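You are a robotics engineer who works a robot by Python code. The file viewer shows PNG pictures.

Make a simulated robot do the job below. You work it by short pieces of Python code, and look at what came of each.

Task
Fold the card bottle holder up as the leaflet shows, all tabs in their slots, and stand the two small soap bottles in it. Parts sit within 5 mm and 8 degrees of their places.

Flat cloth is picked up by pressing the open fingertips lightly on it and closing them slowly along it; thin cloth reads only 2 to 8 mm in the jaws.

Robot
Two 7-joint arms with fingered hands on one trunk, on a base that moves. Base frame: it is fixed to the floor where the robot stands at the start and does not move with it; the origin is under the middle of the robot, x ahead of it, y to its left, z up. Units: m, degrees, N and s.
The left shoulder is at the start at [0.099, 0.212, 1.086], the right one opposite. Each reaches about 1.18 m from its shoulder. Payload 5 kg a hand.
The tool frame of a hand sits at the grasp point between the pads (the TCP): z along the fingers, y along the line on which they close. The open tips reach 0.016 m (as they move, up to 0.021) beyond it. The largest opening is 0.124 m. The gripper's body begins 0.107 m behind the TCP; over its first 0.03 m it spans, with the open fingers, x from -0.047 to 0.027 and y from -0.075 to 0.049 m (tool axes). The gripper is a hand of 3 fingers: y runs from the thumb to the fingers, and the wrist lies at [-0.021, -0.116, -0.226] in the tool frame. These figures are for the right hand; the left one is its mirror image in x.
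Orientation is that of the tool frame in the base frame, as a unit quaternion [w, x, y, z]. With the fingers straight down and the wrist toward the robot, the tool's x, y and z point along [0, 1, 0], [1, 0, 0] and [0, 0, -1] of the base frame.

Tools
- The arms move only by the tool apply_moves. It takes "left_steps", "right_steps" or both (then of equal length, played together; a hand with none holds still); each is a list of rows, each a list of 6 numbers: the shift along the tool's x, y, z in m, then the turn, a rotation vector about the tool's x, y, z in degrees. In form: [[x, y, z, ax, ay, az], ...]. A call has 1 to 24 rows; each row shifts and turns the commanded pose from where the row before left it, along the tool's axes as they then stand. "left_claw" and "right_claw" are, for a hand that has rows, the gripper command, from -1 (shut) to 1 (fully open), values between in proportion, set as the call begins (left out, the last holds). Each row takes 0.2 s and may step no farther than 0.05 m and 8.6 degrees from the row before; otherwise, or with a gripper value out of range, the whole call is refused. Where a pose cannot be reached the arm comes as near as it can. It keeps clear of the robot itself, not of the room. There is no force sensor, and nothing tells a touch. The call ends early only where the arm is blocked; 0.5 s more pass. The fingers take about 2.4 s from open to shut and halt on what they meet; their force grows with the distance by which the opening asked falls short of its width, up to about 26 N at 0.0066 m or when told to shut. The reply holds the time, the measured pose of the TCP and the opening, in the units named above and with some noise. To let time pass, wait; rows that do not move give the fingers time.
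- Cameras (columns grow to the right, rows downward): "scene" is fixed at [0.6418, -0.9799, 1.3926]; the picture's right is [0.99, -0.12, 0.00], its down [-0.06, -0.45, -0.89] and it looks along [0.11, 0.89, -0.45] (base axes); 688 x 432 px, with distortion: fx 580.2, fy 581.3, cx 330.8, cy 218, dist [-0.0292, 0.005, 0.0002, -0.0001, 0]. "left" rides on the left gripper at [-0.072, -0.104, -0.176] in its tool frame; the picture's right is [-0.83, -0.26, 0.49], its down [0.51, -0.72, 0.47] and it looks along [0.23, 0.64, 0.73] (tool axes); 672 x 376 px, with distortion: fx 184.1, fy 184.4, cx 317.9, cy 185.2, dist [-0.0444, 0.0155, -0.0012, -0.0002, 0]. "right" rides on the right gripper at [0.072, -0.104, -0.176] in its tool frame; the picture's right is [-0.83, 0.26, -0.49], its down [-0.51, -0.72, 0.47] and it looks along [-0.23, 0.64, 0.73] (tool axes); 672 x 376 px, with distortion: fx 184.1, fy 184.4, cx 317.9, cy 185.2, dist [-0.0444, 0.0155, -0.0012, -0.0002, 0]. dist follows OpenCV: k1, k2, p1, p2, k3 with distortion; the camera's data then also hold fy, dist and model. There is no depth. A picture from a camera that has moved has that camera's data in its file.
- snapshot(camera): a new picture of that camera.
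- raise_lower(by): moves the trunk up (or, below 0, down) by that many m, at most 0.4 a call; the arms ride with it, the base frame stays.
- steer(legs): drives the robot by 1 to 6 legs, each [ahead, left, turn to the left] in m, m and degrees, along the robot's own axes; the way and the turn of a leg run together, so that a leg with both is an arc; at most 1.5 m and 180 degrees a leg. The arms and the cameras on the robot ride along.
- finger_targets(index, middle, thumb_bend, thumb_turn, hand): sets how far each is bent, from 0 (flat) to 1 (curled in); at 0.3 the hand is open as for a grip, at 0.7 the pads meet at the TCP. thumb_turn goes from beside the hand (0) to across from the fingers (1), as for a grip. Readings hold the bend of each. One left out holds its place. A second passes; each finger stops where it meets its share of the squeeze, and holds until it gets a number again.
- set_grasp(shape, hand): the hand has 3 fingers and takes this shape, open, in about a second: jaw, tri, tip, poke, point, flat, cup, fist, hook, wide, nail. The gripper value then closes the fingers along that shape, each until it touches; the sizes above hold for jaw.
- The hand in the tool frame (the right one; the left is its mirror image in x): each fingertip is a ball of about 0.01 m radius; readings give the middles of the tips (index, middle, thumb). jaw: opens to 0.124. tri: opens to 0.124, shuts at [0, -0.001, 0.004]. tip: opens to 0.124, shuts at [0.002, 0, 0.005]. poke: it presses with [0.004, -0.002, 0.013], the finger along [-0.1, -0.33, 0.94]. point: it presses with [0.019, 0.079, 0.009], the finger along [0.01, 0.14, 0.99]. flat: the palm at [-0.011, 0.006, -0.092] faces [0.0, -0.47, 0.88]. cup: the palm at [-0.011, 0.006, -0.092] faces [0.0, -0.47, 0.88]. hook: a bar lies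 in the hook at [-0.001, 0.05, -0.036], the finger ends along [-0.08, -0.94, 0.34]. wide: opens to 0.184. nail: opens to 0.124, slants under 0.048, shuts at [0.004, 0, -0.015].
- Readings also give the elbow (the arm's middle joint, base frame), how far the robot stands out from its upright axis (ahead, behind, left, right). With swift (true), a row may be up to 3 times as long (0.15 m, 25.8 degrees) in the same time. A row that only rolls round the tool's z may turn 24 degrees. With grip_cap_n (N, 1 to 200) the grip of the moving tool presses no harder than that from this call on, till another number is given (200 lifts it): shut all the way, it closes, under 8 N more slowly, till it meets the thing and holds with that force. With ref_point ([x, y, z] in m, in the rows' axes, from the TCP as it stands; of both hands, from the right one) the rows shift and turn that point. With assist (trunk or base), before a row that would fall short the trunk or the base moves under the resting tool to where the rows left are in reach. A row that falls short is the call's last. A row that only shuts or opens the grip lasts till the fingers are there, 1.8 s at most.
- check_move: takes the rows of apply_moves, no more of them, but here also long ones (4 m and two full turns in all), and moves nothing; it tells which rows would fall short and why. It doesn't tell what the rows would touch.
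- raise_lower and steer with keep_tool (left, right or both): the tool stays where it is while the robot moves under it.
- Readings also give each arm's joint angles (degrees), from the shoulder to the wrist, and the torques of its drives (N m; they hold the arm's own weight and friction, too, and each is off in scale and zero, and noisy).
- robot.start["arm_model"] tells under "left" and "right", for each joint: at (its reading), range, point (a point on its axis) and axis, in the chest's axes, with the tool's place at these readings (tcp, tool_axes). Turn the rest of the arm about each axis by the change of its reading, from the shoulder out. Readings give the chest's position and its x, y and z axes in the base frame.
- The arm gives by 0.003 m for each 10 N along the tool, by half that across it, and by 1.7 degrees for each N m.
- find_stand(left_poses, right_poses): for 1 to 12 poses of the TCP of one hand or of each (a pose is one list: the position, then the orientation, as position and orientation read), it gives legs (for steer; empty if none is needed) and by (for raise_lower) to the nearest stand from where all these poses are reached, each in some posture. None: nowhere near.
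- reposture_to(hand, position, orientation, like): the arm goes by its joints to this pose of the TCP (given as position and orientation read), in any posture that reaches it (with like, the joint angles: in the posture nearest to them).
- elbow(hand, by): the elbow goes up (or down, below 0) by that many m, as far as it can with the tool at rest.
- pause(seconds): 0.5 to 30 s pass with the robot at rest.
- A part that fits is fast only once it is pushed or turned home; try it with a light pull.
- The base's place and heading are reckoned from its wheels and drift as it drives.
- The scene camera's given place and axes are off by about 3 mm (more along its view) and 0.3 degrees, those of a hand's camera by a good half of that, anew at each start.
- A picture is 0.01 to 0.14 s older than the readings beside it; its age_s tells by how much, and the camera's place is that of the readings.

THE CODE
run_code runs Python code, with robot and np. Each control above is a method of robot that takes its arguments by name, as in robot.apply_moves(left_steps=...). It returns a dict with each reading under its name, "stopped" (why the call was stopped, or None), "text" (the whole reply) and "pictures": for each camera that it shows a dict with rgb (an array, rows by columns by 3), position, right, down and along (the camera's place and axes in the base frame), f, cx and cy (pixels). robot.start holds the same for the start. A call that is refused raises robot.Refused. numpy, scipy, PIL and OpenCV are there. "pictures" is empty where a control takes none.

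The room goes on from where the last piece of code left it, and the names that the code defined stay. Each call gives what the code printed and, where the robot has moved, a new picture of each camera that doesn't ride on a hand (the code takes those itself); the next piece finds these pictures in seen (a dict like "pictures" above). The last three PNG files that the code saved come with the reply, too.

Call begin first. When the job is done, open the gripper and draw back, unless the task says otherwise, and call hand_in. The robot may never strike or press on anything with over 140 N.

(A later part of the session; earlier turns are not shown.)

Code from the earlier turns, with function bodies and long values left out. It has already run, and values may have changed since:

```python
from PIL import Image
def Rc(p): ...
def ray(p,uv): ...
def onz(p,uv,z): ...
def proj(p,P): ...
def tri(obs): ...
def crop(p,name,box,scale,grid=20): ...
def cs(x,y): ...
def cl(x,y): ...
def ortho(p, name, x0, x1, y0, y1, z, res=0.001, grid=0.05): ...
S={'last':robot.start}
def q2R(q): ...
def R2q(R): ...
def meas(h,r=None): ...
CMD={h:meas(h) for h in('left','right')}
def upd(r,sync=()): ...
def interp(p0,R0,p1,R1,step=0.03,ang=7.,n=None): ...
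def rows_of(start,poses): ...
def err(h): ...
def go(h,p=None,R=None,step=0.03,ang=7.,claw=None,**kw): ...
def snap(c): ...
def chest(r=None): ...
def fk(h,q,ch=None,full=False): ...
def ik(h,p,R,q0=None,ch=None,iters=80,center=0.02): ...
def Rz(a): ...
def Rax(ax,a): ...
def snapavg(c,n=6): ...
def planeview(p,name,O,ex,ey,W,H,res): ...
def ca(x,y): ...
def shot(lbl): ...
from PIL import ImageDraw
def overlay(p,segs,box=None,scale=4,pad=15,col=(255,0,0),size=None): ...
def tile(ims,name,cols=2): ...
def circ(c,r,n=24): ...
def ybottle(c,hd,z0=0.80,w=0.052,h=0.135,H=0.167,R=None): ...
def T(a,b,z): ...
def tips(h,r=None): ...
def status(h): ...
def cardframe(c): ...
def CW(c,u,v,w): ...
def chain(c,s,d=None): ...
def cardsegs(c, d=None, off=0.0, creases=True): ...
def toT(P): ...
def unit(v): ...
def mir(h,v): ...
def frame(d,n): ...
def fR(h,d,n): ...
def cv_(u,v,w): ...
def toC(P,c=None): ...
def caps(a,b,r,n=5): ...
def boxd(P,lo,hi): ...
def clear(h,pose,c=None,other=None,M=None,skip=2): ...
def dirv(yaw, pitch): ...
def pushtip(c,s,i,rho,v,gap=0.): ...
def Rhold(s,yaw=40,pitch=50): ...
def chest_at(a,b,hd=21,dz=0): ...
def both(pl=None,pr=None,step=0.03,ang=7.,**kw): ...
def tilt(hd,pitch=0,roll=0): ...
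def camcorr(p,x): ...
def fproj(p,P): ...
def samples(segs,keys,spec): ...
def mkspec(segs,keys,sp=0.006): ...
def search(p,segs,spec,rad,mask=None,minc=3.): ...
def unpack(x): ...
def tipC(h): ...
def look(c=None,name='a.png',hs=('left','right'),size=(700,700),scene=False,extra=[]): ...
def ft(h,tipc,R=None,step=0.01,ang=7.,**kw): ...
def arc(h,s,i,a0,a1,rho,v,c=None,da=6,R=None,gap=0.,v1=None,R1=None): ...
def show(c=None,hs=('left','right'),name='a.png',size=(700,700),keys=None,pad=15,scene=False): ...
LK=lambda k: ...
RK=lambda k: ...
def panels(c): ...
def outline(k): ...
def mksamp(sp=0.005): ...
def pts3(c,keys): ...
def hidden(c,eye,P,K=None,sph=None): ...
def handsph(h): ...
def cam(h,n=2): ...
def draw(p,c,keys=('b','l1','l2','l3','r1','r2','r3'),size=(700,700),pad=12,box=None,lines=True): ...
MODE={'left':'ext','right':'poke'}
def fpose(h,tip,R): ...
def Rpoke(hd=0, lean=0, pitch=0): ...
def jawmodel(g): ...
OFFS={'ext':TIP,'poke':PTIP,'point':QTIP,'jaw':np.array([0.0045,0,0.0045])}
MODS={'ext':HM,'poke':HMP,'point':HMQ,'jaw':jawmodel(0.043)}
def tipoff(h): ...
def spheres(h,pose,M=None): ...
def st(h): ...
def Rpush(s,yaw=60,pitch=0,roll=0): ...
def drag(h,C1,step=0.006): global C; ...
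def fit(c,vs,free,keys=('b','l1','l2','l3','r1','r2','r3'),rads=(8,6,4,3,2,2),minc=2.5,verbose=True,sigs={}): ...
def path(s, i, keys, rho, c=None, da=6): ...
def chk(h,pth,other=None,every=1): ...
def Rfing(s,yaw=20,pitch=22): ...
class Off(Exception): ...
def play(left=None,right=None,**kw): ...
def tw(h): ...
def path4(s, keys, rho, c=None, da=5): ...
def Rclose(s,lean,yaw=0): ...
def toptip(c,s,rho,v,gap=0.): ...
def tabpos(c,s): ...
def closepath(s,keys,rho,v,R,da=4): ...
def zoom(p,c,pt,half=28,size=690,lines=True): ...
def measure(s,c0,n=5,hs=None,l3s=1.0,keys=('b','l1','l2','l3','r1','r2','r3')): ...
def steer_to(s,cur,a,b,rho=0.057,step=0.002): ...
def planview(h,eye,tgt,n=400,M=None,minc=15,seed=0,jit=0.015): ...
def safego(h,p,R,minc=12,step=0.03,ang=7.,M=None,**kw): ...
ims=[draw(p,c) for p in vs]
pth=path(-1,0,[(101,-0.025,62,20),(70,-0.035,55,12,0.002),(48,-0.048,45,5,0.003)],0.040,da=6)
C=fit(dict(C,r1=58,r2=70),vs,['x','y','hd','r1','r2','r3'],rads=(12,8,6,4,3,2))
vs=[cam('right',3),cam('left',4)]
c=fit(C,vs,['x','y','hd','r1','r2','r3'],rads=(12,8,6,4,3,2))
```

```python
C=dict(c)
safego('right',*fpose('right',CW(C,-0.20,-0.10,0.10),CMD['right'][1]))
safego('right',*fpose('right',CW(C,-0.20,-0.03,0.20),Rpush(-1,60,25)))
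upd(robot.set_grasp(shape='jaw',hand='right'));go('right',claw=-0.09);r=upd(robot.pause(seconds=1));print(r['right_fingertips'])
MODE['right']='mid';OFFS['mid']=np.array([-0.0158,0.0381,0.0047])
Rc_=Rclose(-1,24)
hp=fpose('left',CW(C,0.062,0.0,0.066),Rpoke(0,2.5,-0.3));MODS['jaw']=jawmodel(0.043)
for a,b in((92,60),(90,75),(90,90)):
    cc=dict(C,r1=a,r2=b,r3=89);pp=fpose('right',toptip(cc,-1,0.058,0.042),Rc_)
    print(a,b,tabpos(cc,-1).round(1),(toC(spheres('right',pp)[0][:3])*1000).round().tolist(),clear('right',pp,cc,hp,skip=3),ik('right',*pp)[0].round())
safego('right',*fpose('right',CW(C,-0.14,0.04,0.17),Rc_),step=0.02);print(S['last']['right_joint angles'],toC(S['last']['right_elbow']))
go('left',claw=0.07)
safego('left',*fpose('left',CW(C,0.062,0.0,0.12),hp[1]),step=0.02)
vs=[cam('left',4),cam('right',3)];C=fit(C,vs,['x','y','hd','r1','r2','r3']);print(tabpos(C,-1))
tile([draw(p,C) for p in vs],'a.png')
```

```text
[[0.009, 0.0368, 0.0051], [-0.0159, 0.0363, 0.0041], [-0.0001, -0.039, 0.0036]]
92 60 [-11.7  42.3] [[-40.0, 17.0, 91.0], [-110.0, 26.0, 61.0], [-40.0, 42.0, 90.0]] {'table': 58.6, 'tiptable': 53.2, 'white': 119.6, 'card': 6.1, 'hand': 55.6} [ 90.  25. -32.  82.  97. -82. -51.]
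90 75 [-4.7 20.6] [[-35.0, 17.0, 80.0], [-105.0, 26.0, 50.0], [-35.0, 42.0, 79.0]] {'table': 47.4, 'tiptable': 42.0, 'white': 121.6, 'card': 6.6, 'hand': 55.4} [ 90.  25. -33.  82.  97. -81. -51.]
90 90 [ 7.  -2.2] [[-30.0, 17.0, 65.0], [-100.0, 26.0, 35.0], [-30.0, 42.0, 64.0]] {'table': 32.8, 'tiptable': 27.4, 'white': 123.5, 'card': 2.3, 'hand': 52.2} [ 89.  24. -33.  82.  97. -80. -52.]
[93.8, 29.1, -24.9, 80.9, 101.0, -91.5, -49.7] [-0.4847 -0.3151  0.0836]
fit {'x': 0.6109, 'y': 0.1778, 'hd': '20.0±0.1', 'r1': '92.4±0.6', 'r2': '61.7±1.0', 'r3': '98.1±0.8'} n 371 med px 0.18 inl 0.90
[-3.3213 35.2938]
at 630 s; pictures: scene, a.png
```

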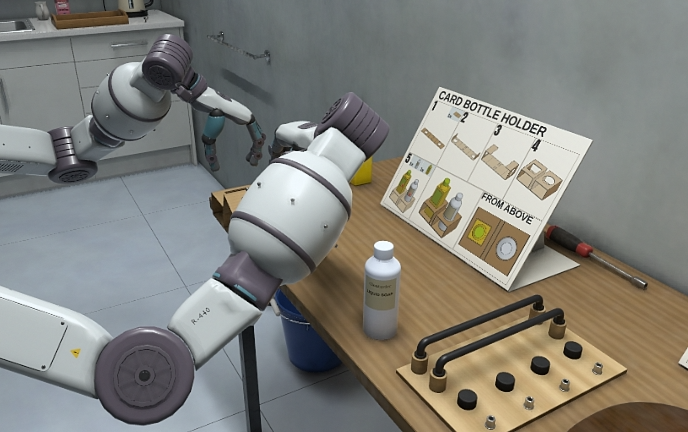

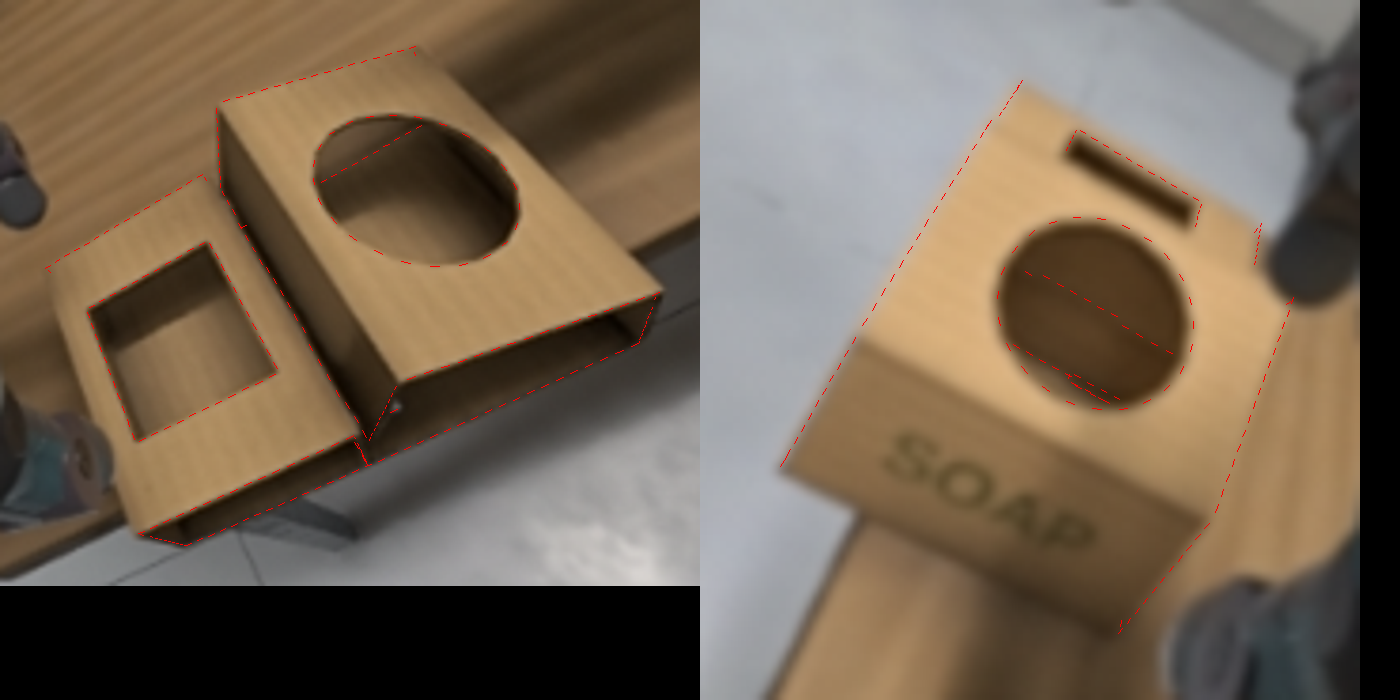

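```python
ft('left',(0.062,0.0,0.072),step=0.015);st('left');ft('left',(0.062,0.0,0.0625),step=0.004);st('left')
go('right',*fpose('right',toptip(C,-1,0.057,0.042,0.012),Rc_),step=0.015);st('right')
play(right=closepath(-1,[(92,56),(92,62),(89,78)],0.057,0.042,Rc_,da=3));print((toC(tips('right'))*1000).round(1).tolist())
vs=[cam('left',4),cam('right',3)];c=fit(dict(C,r1=89,r2=77,r3=92),vs,['x','y','hd','r1','r2','r3'],rads=(12,8,6,4,3,2));print(tabpos(c,-1))
tile([draw(vs[0],c,lines=0),draw(vs[0],c),draw(vs[1],c),zoom(vs[0],c,(0,-0.05,0.03),35,lines=0)],'a.png')
```

```text
left ref [62.4 -0.9 69.4] cmd [62.  0. 72.] rot 0.6 tips [[58.1, 40.8, 68.9], [82.2, 40.9, 69.4], [67.3, -44.7, 70.2]] tq [39.96, 3.31, 12.53, 7.82, -0.87, 1.51, 0.2]
left ref [61.5 -2.2 66.3] cmd [62.   0.  62.5] rot 0.9 tips [[57.0, 39.5, 65.8], [81.1, 39.7, 66.2], [66.1, -46.2, 67.8]] tq [31.48, 3.55, 9.38, 6.18, -0.27, 0.51, 0.12]
right ref [-45.7  41.4 101. ] cmd [-44.8  42.  100. ] rot 0.3 tips [[-46.9, 16.6, 100.2]] tq [45.17, 4.39, 11.86, 10.91, 1.26, 1.3, 0.34]
[[-38.0, 17.7, 78.7], [-38.8, 42.6, 79.4], [-107.9, 27.1, 49.5]]
fit {'x': 0.6114, 'y': 0.1779, 'hd': '20.3±0.1', 'r1': '91.8±0.5', 'r2': '76.1±0.7', 'r3': '89.3±0.8'} n 327 med px 0.24 inl 0.90
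[-4.3871 15.858 ]
at 637 s; pictures: scene, a.png
```

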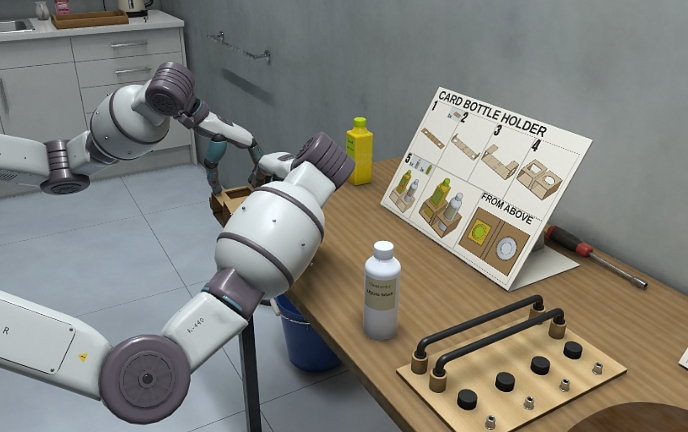

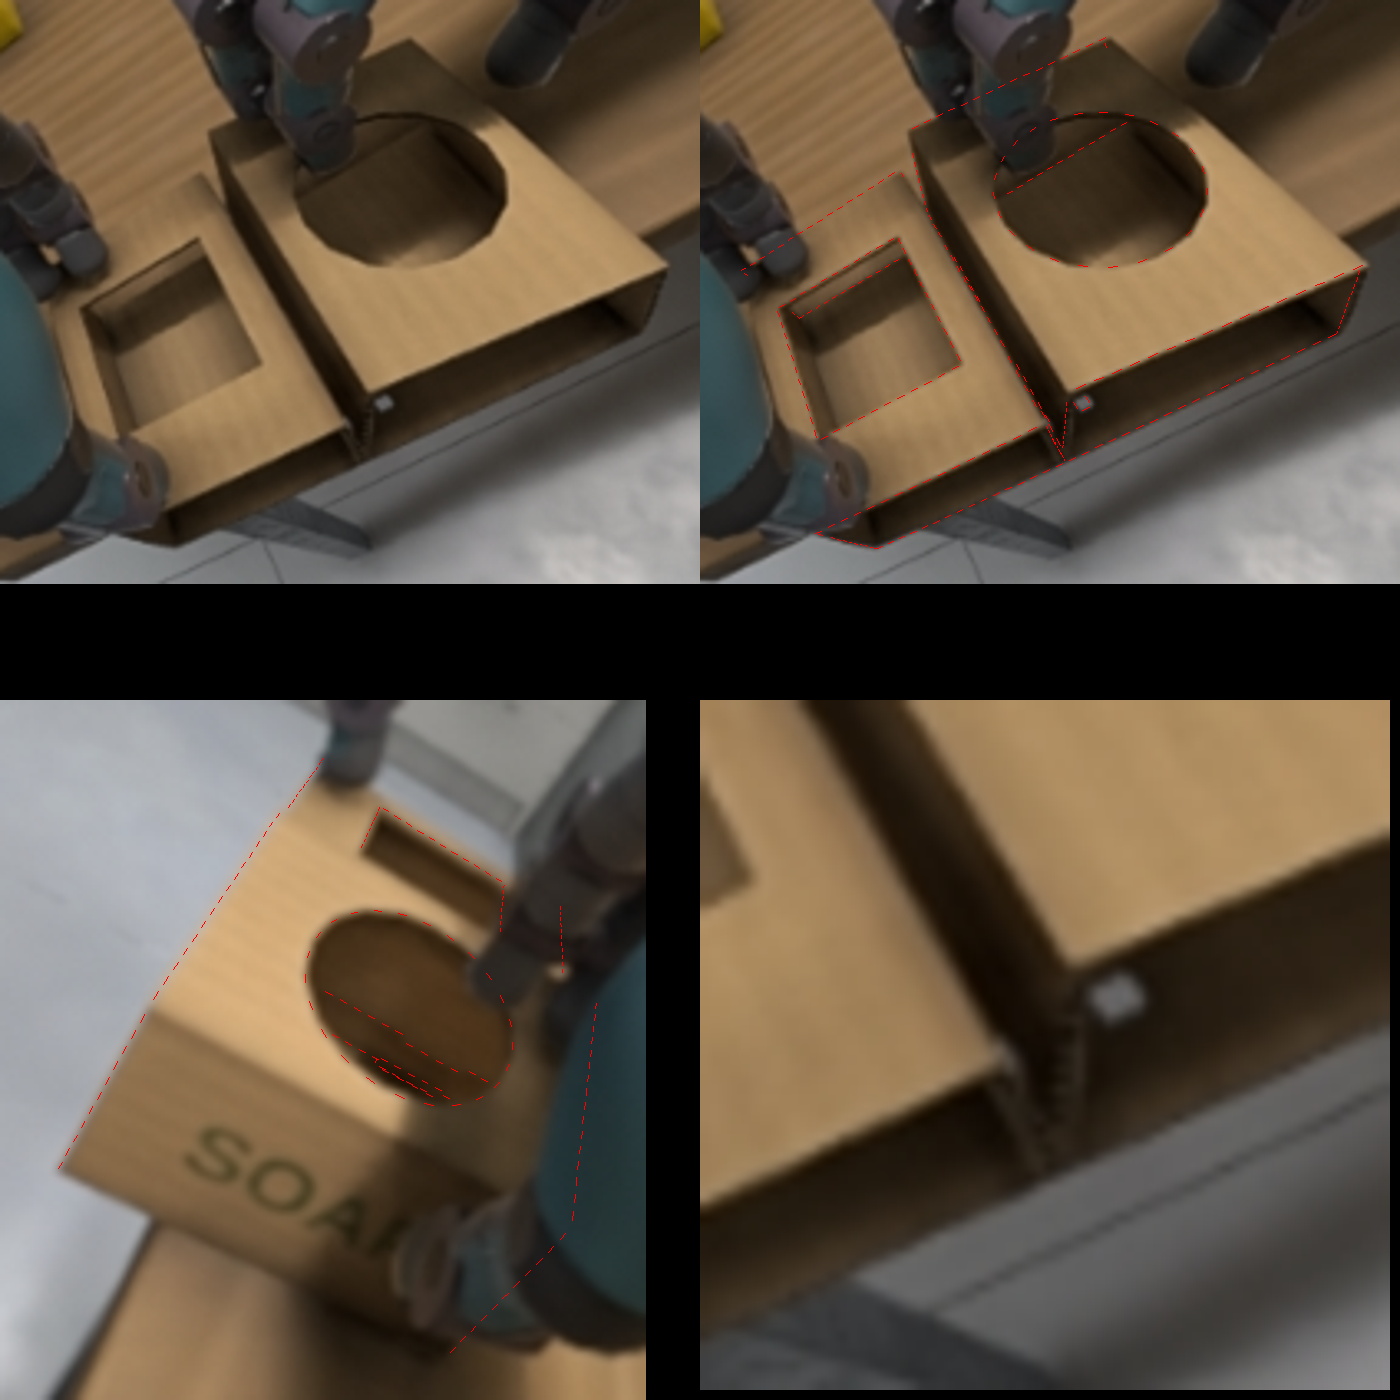

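```python
C=dict(c)
print(tabpos(dict(C,r1=88,r2=87),-1))
steer_to(-1,C,88,86.5)
def meas_r(c0,n=5):
    vs=[cam('left',n),cam('right',3)]
    c=fit(c0,vs[:1],['x','y','z','hd','r1','r2','r3'],rads=(5,4,3,2,2),sigs={'r3':1.5,'x':0.002,'y':0.002,'hd':0.5,'r1':4,'r2':4});print('   tab',tabpos(c,-1).round(1))
    c2=fit(c,vs[1:],['x','y','z','hd','r1','r2','r3'],rads=(5,4,3,2,2),sigs={'r3':1.0,'x':0.002,'y':0.002,'hd':0.5,'r1':3,'r2':3});print('   tab',tabpos(c2,-1).round(1))
    def br(im): return Image.fromarray((np.clip((np.array(im)/255.)**0.55*1.15,0,1)*255).astype(np.uint8))
    tile([br(zoom(vs[0],c,(-0.005,-0.05,0.015),22,lines=l_)) for l_ in(0,1)]+[draw(vs[0],c),br(draw(vs[1],c2))],'a.png');S['vs']=vs;return c
c=meas_r(dict(C,r1=89,r2=85.5))
```

```text
[4.6411 4.9679]
delta [-1.3  0.  -6.3]
[[-38.9, 16.9, 71.9], [-37.8, 40.3, 72.6], [-108.8, 25.8, 42.5]] [45.91, 3.59, 11.17, 8.87, 1.14, 1.14, 0.33]
fit {'x': 0.6108, 'y': 0.1776, 'z': 0.803, 'hd': '20.3±0.1', 'r1': '90.7±0.5', 'r2': '85.4±1.0', 'r3': '90.4±1.1'} n 201 med px 0.21 inl 0.92
   tab [4.2 3.2]
fit {'x': 0.6111, 'y': 0.1784, 'z': 0.8035, 'hd': '20.1±0.2', 'r1': '92.0±1.4', 'r2': '84.2±1.3', 'r3': '90.6±1.0'} n 89 med px 0.21 inl 1.00
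   tab [3.1 3.2]
at 639 s; pictures: scene, a.png
```

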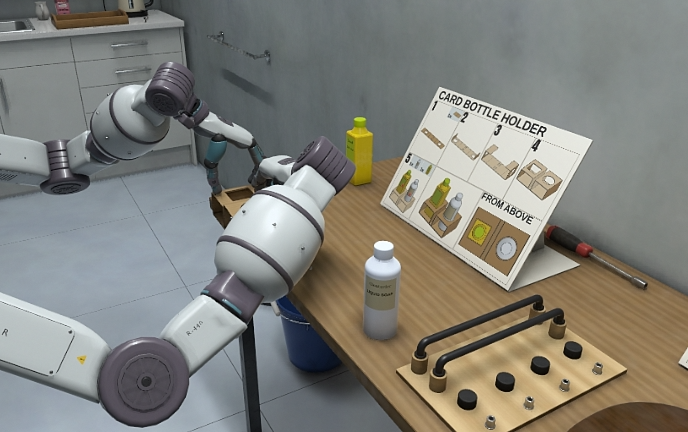

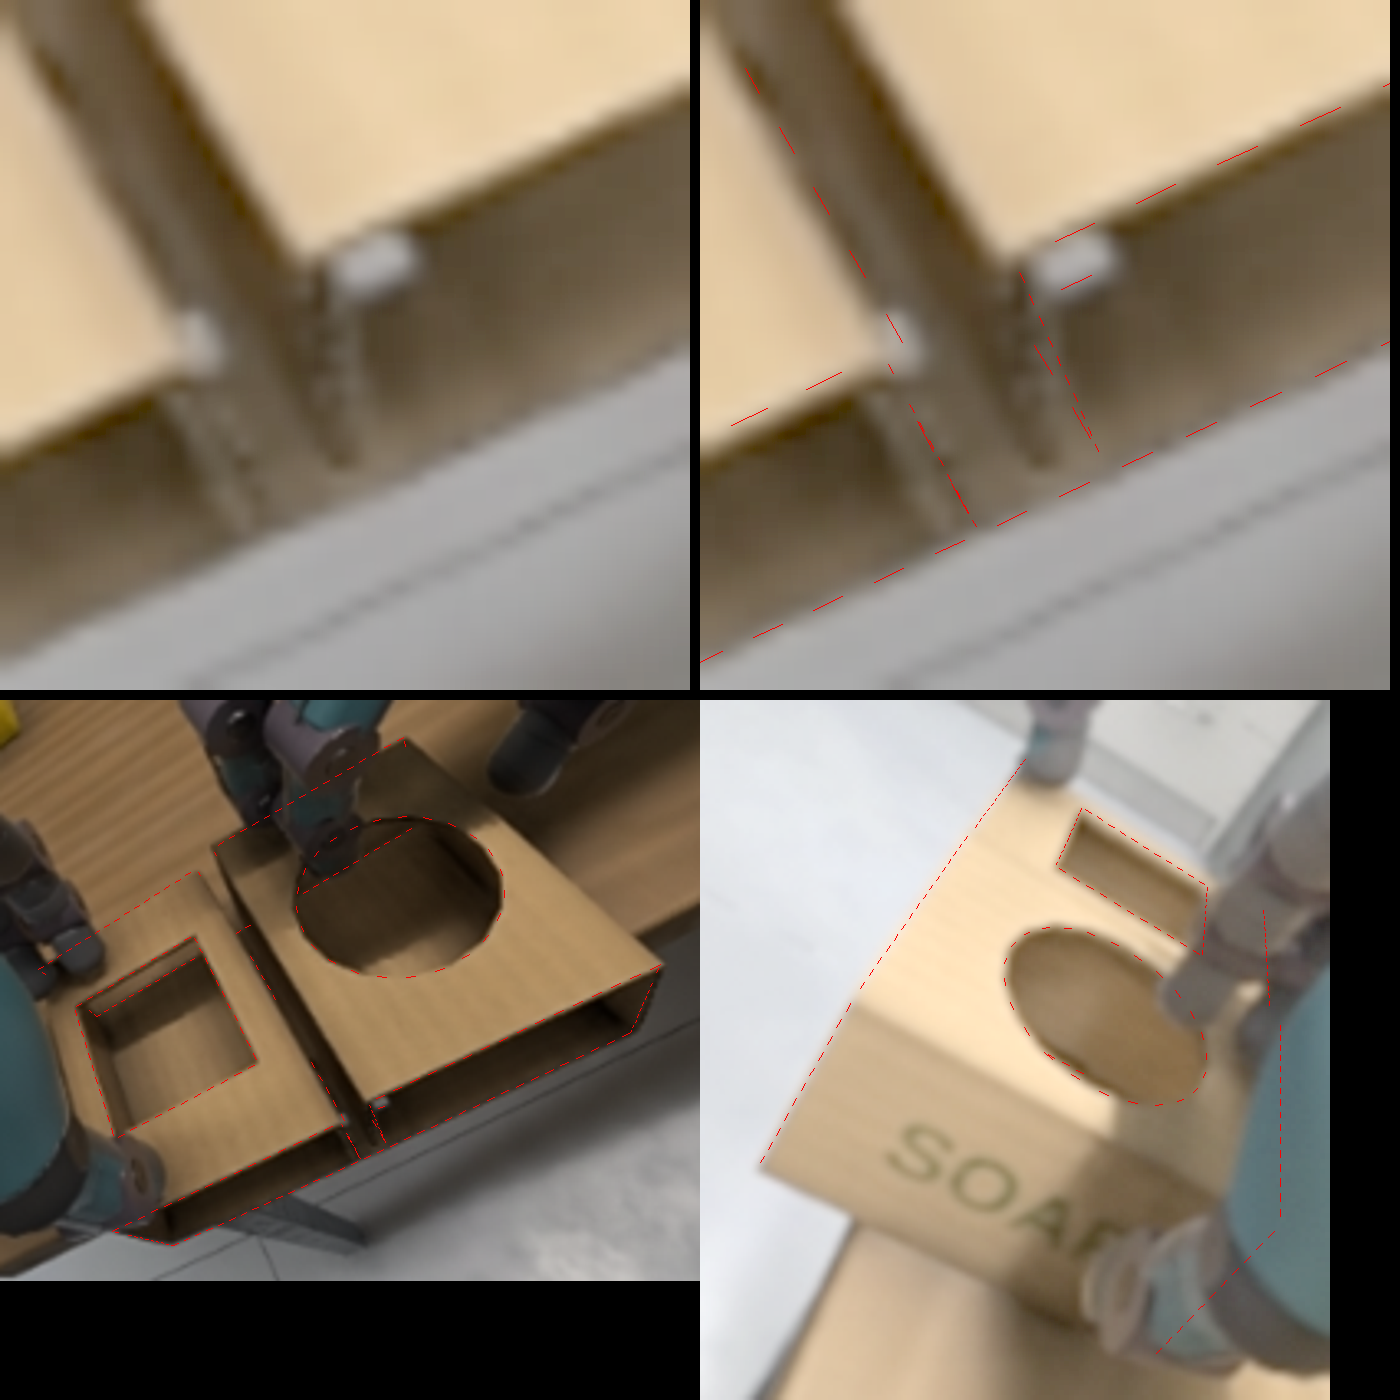

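```python
cur=dict(c,r3=86.8,z=0.8028);print(tabpos(cur,-1),tabpos(dict(cur,r1=85.5,r2=91.5),-1),tabpos(dict(cur,r1=86.8,r2=93.2),-1))
steer_to(-1,cur,85.5,91)
def meas_r(c0,n=6):
    vs=[cam('left',n),cam('right',3)]
    c=fit(c0,vs[:1],['x','y','z','hd','r1','r2'],rads=(5,4,3,2,2),sigs={'x':0.002,'y':0.002,'hd':0.5,'r1':4,'r2':4});print('   tab',tabpos(c,-1).round(1))
    def br(im): return Image.fromarray((np.clip((np.array(im)/255.)**0.55*1.15,0,1)*255).astype(np.uint8))
    p=vs[0];uv=fproj(p,CW(c,-0.005,-0.05,0.015)[None])[0];box=[int(uv[0]-22),int(uv[1]-22),int(uv[0]-22)+44,int(uv[1]-22)+44]
    a=br(draw(p,c,box=box,size=(690,690),lines=0));b=br(draw(p,c,box=box,size=(690,690),lines=0));d=ImageDraw.Draw(b);sc=690/44
    f=lambda *q:tuple((fproj(p,CW(c,*q)[None])[0]+.5-box[:2])*sc)
    for s in(1,-1):
        pp,e,n_,L=chain(c,s)[2];q=pp+L*e;d.line([f(s*pp[0],-0.055,pp[1]-0.00125),f(s*q[0],-0.055,q[1]-0.00125)],fill=(255,0,0))
        d.line([f(s*0.008,-0.06,0),f(s*0.008,-0.042,0)],fill=(0,255,0))
    d.line([f(0.02,-0.055,0),f(-0.02,-0.055,0)],fill=(0,255,0))
    tile([a,b,draw(vs[0],c),br(draw(vs[1],c))],'a.png');S['vs']=vs;return c
c=meas_r(dict(cur,r1=87,r2=89.5))
```

```text
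[0.6251 3.5452] [6.3769 2.0949] [ 7.9442 -2.2484]
delta [-4.9  0.  -0.5]
[[-43.9, 17.0, 71.1], [-42.8, 41.3, 71.5], [-113.8, 26.0, 41.7]] [44.87, 4.39, 12.12, 10.27, 1.33, 1.25, 0.43]
fit {'x': 0.6105, 'y': 0.1777, 'z': 0.8032, 'hd': '20.3±0.1', 'r1': '89.8±0.5', 'r2': '88.6±0.8'} n 197 med px 0.25 inl 0.87
   tab [3.5 0.3]
at 640 s; pictures: scene, a.png
```

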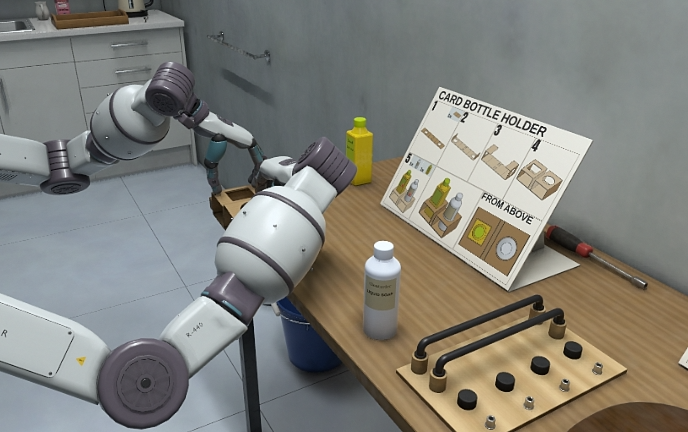

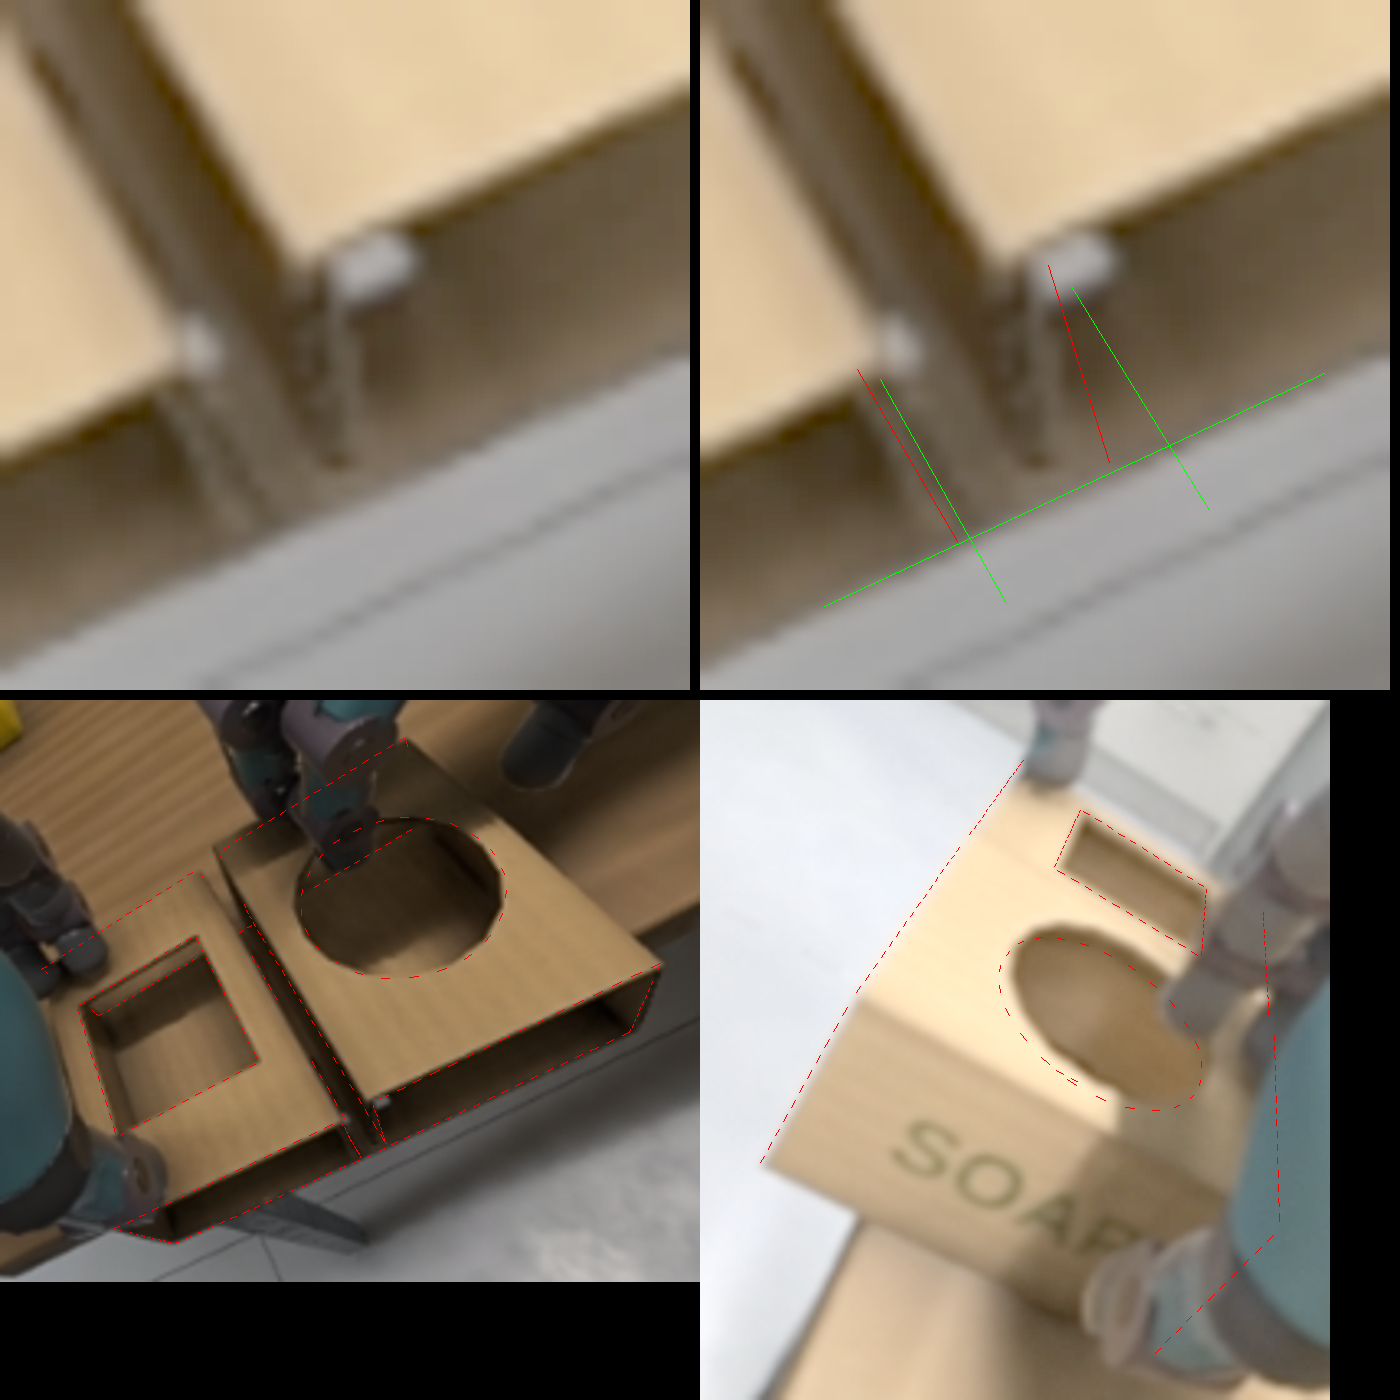

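```python
import inspect
pl=cam('left',3); pr=cam('right',3)
from PIL import Image
Image.fromarray(np.clip(pl['rgb'],0,255).astype(np.uint8)).resize((1344,752),Image.BICUBIC).save('l.png')
Image.fromarray(np.clip(pr['rgb'],0,255).astype(np.uint8)).resize((1344,752),Image.BICUBIC).save('r.png')
s=robot.snapshot(camera='scene')['pictures']['scene']
Image.fromarray(s['rgb']).resize((1376,864),Image.BICUBIC).save('s.png')
```

```text
at 640 s; pictures: l.png, r.png, s.png
```

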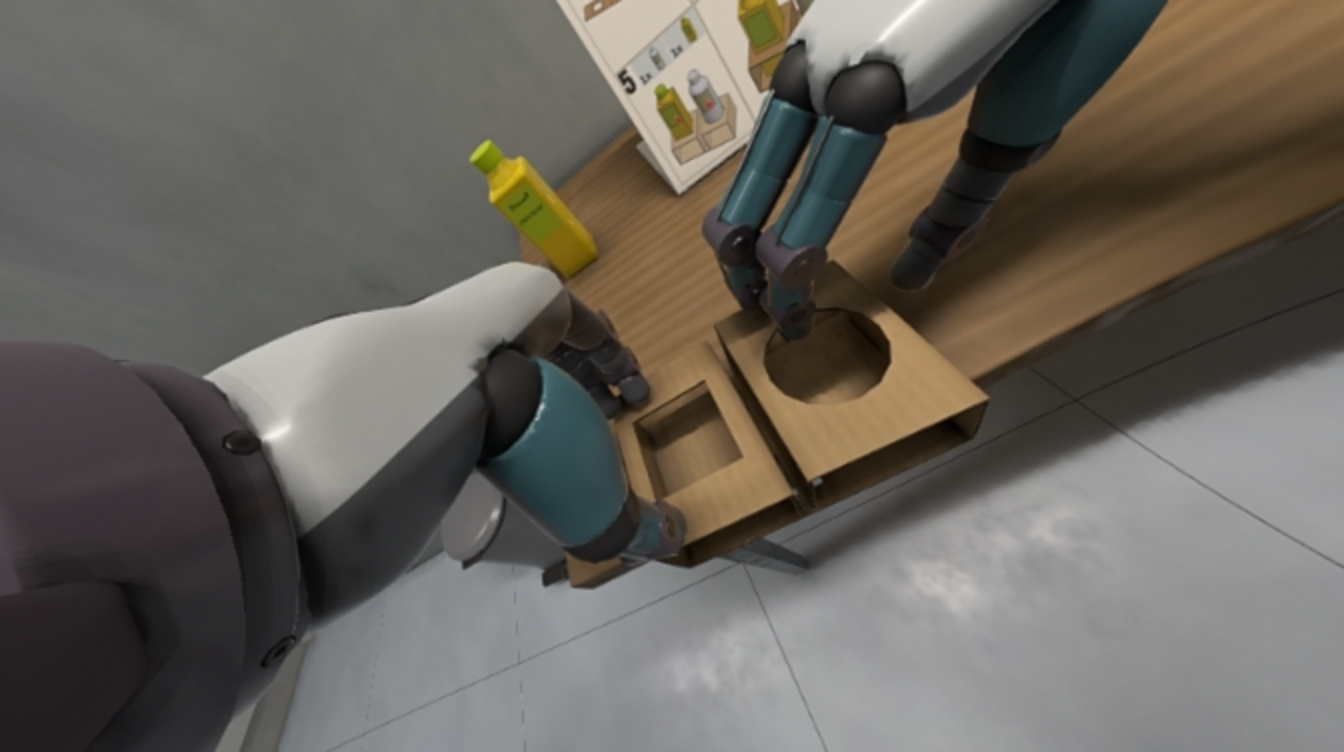

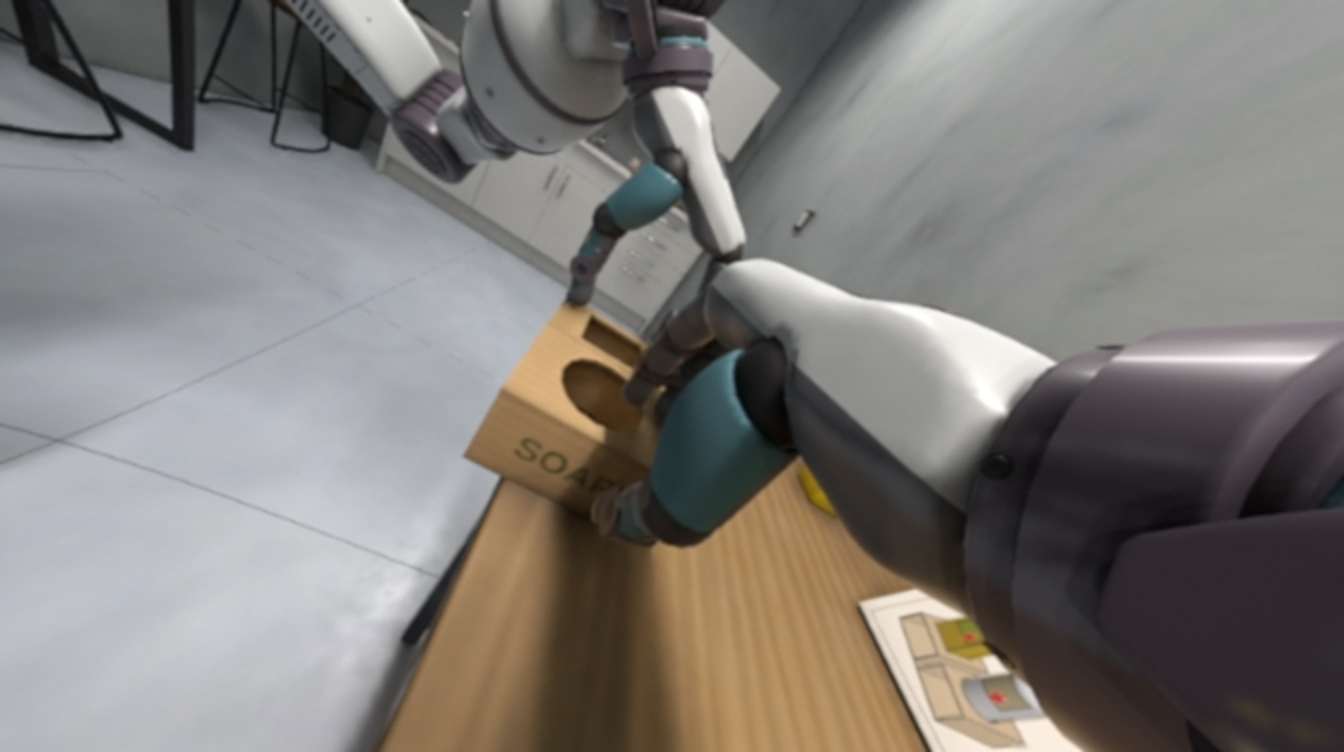

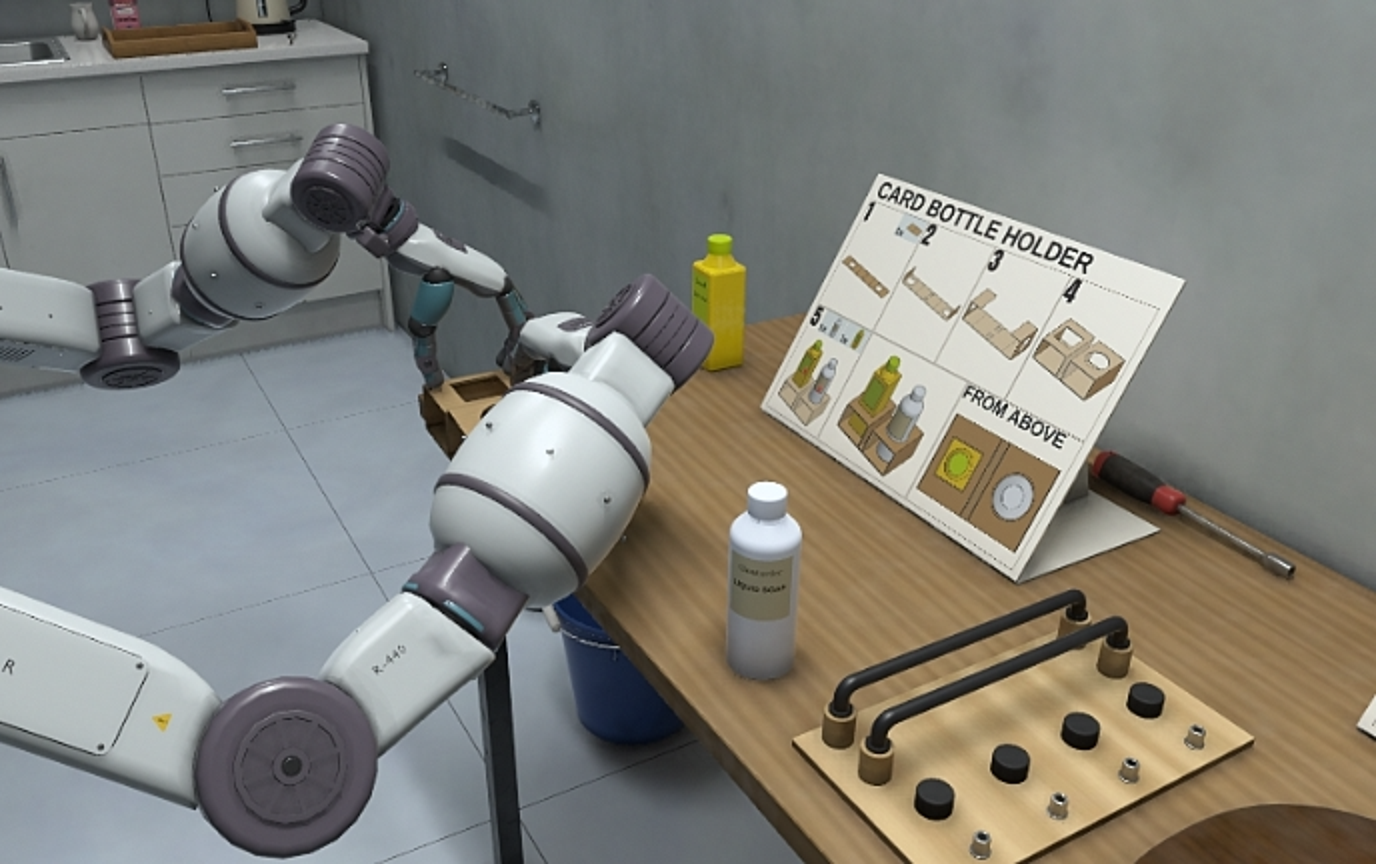

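```python
c=dict(C,r1=90.5,r2=85,r3=86.5)
p=cam('left',8)
def br(im,g=0.55): return Image.fromarray((np.clip((np.array(im)/255.)**g*1.15,0,1)*255).astype(np.uint8))
tile([draw(p,c,lines=0),draw(p,c),br(zoom(p,c,(-0.005,-0.05,0.03),half=25,lines=0)),br(zoom(p,c,(-0.005,-0.05,0.03),half=25,lines=1))],'a.png')
print(tabpos(c,-1))
```

```text
[-0.027   4.5696]
at 640 s; pictures: a.png
```

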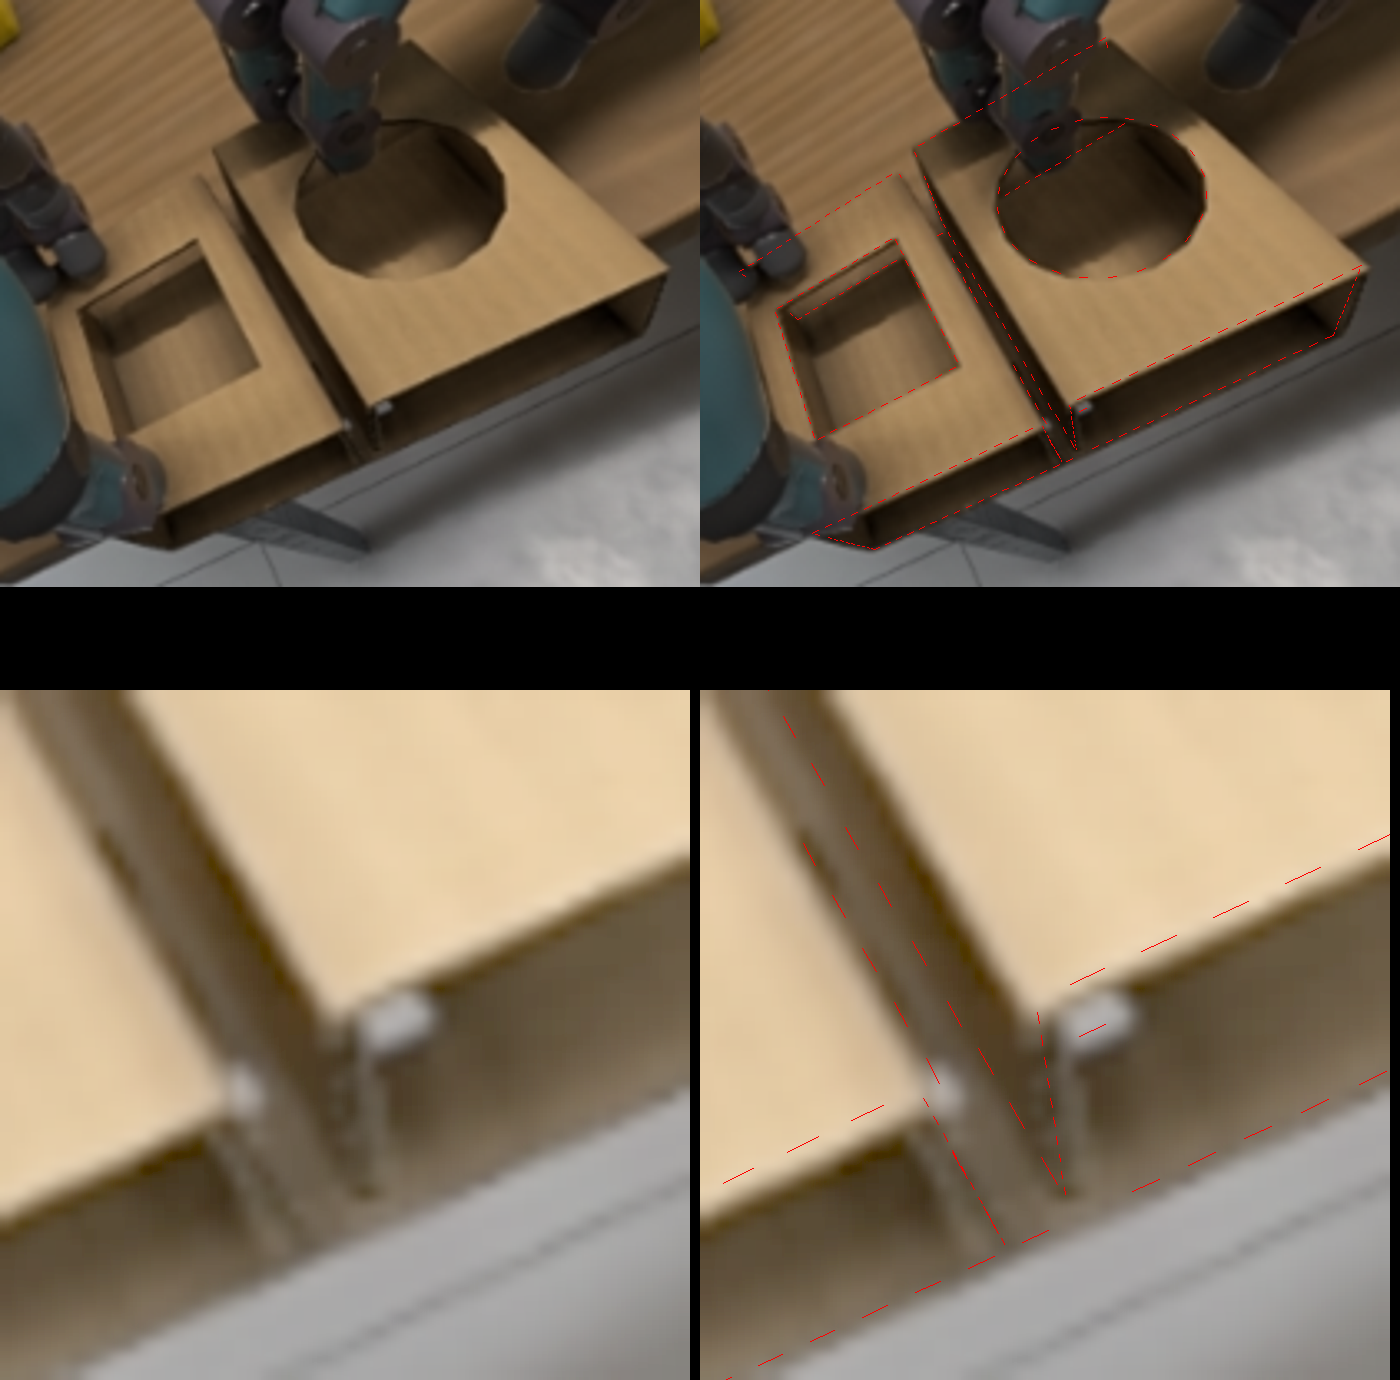

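```python
print(CMD['right'][1].round(3))
for pt in [(-0.043,0.040,0.095),(-0.003,0.030,0.098),(-0.003,0.030,0.062)]:
    print(pt,clear('right',fpose('right',CW(C,*pt),CMD['right'][1]),c=dict(C,r1=87,r2=93,r3=86.5),other=CMD['left']))
ft('right',(-0.043,0.040,0.097),step=0.008); st('right')
p=cam('left',5)
c=fit(dict(C,r1=90.5,r2=78,r3=86.5),[p],['x','y','hd','r1','r2'],rads=(5,4,3,2,2),sigs={'x':0.002,'y':0.002,'hd':0.5,'r1':4,'r2':6});print(tabpos(c,-1))
q=cam('right',4)
tile([draw(p,c,lines=0),draw(p,c),br(zoom(p,c,(-0.005,-0.05,0.03),half=25,lines=0)),br(draw(q,c))],'a.png')
```

```text
[[-0.939 -0.314 -0.14 ]
 [-0.344  0.858  0.382]
 [ 0.     0.407 -0.914]]
(-0.043, 0.04, 0.095) {'table': 62.3, 'tiptable': 56.9, 'white': 117.8, 'card': 16.6, 'hand': 55.5}
(-0.003, 0.03, 0.098) {'table': 65.3, 'tiptable': 59.9, 'white': 156.7, 'card': 5.2, 'hand': 18.4}
(-0.003, 0.03, 0.062) {'table': 29.3, 'tiptable': 23.9, 'white': 149.2, 'card': -8.9, 'hand': 31.9}
right ref [-44.1  39.9  96.4] cmd [-43.  40.  97.] rot 0.3 tips [[-45.1, 15.1, 95.5]] tq [45.17, 3.81, 11.09, 9.91, 1.46, 1.32, 0.22]
fit {'x': 0.6102, 'y': 0.1776, 'hd': '20.2±0.1', 'r1': '91.1±0.4', 'r2': '79.3±0.5'} n 237 med px 0.20 inl 0.95
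[-4.5858 12.5031]
at 641 s; pictures: scene, a.png
```

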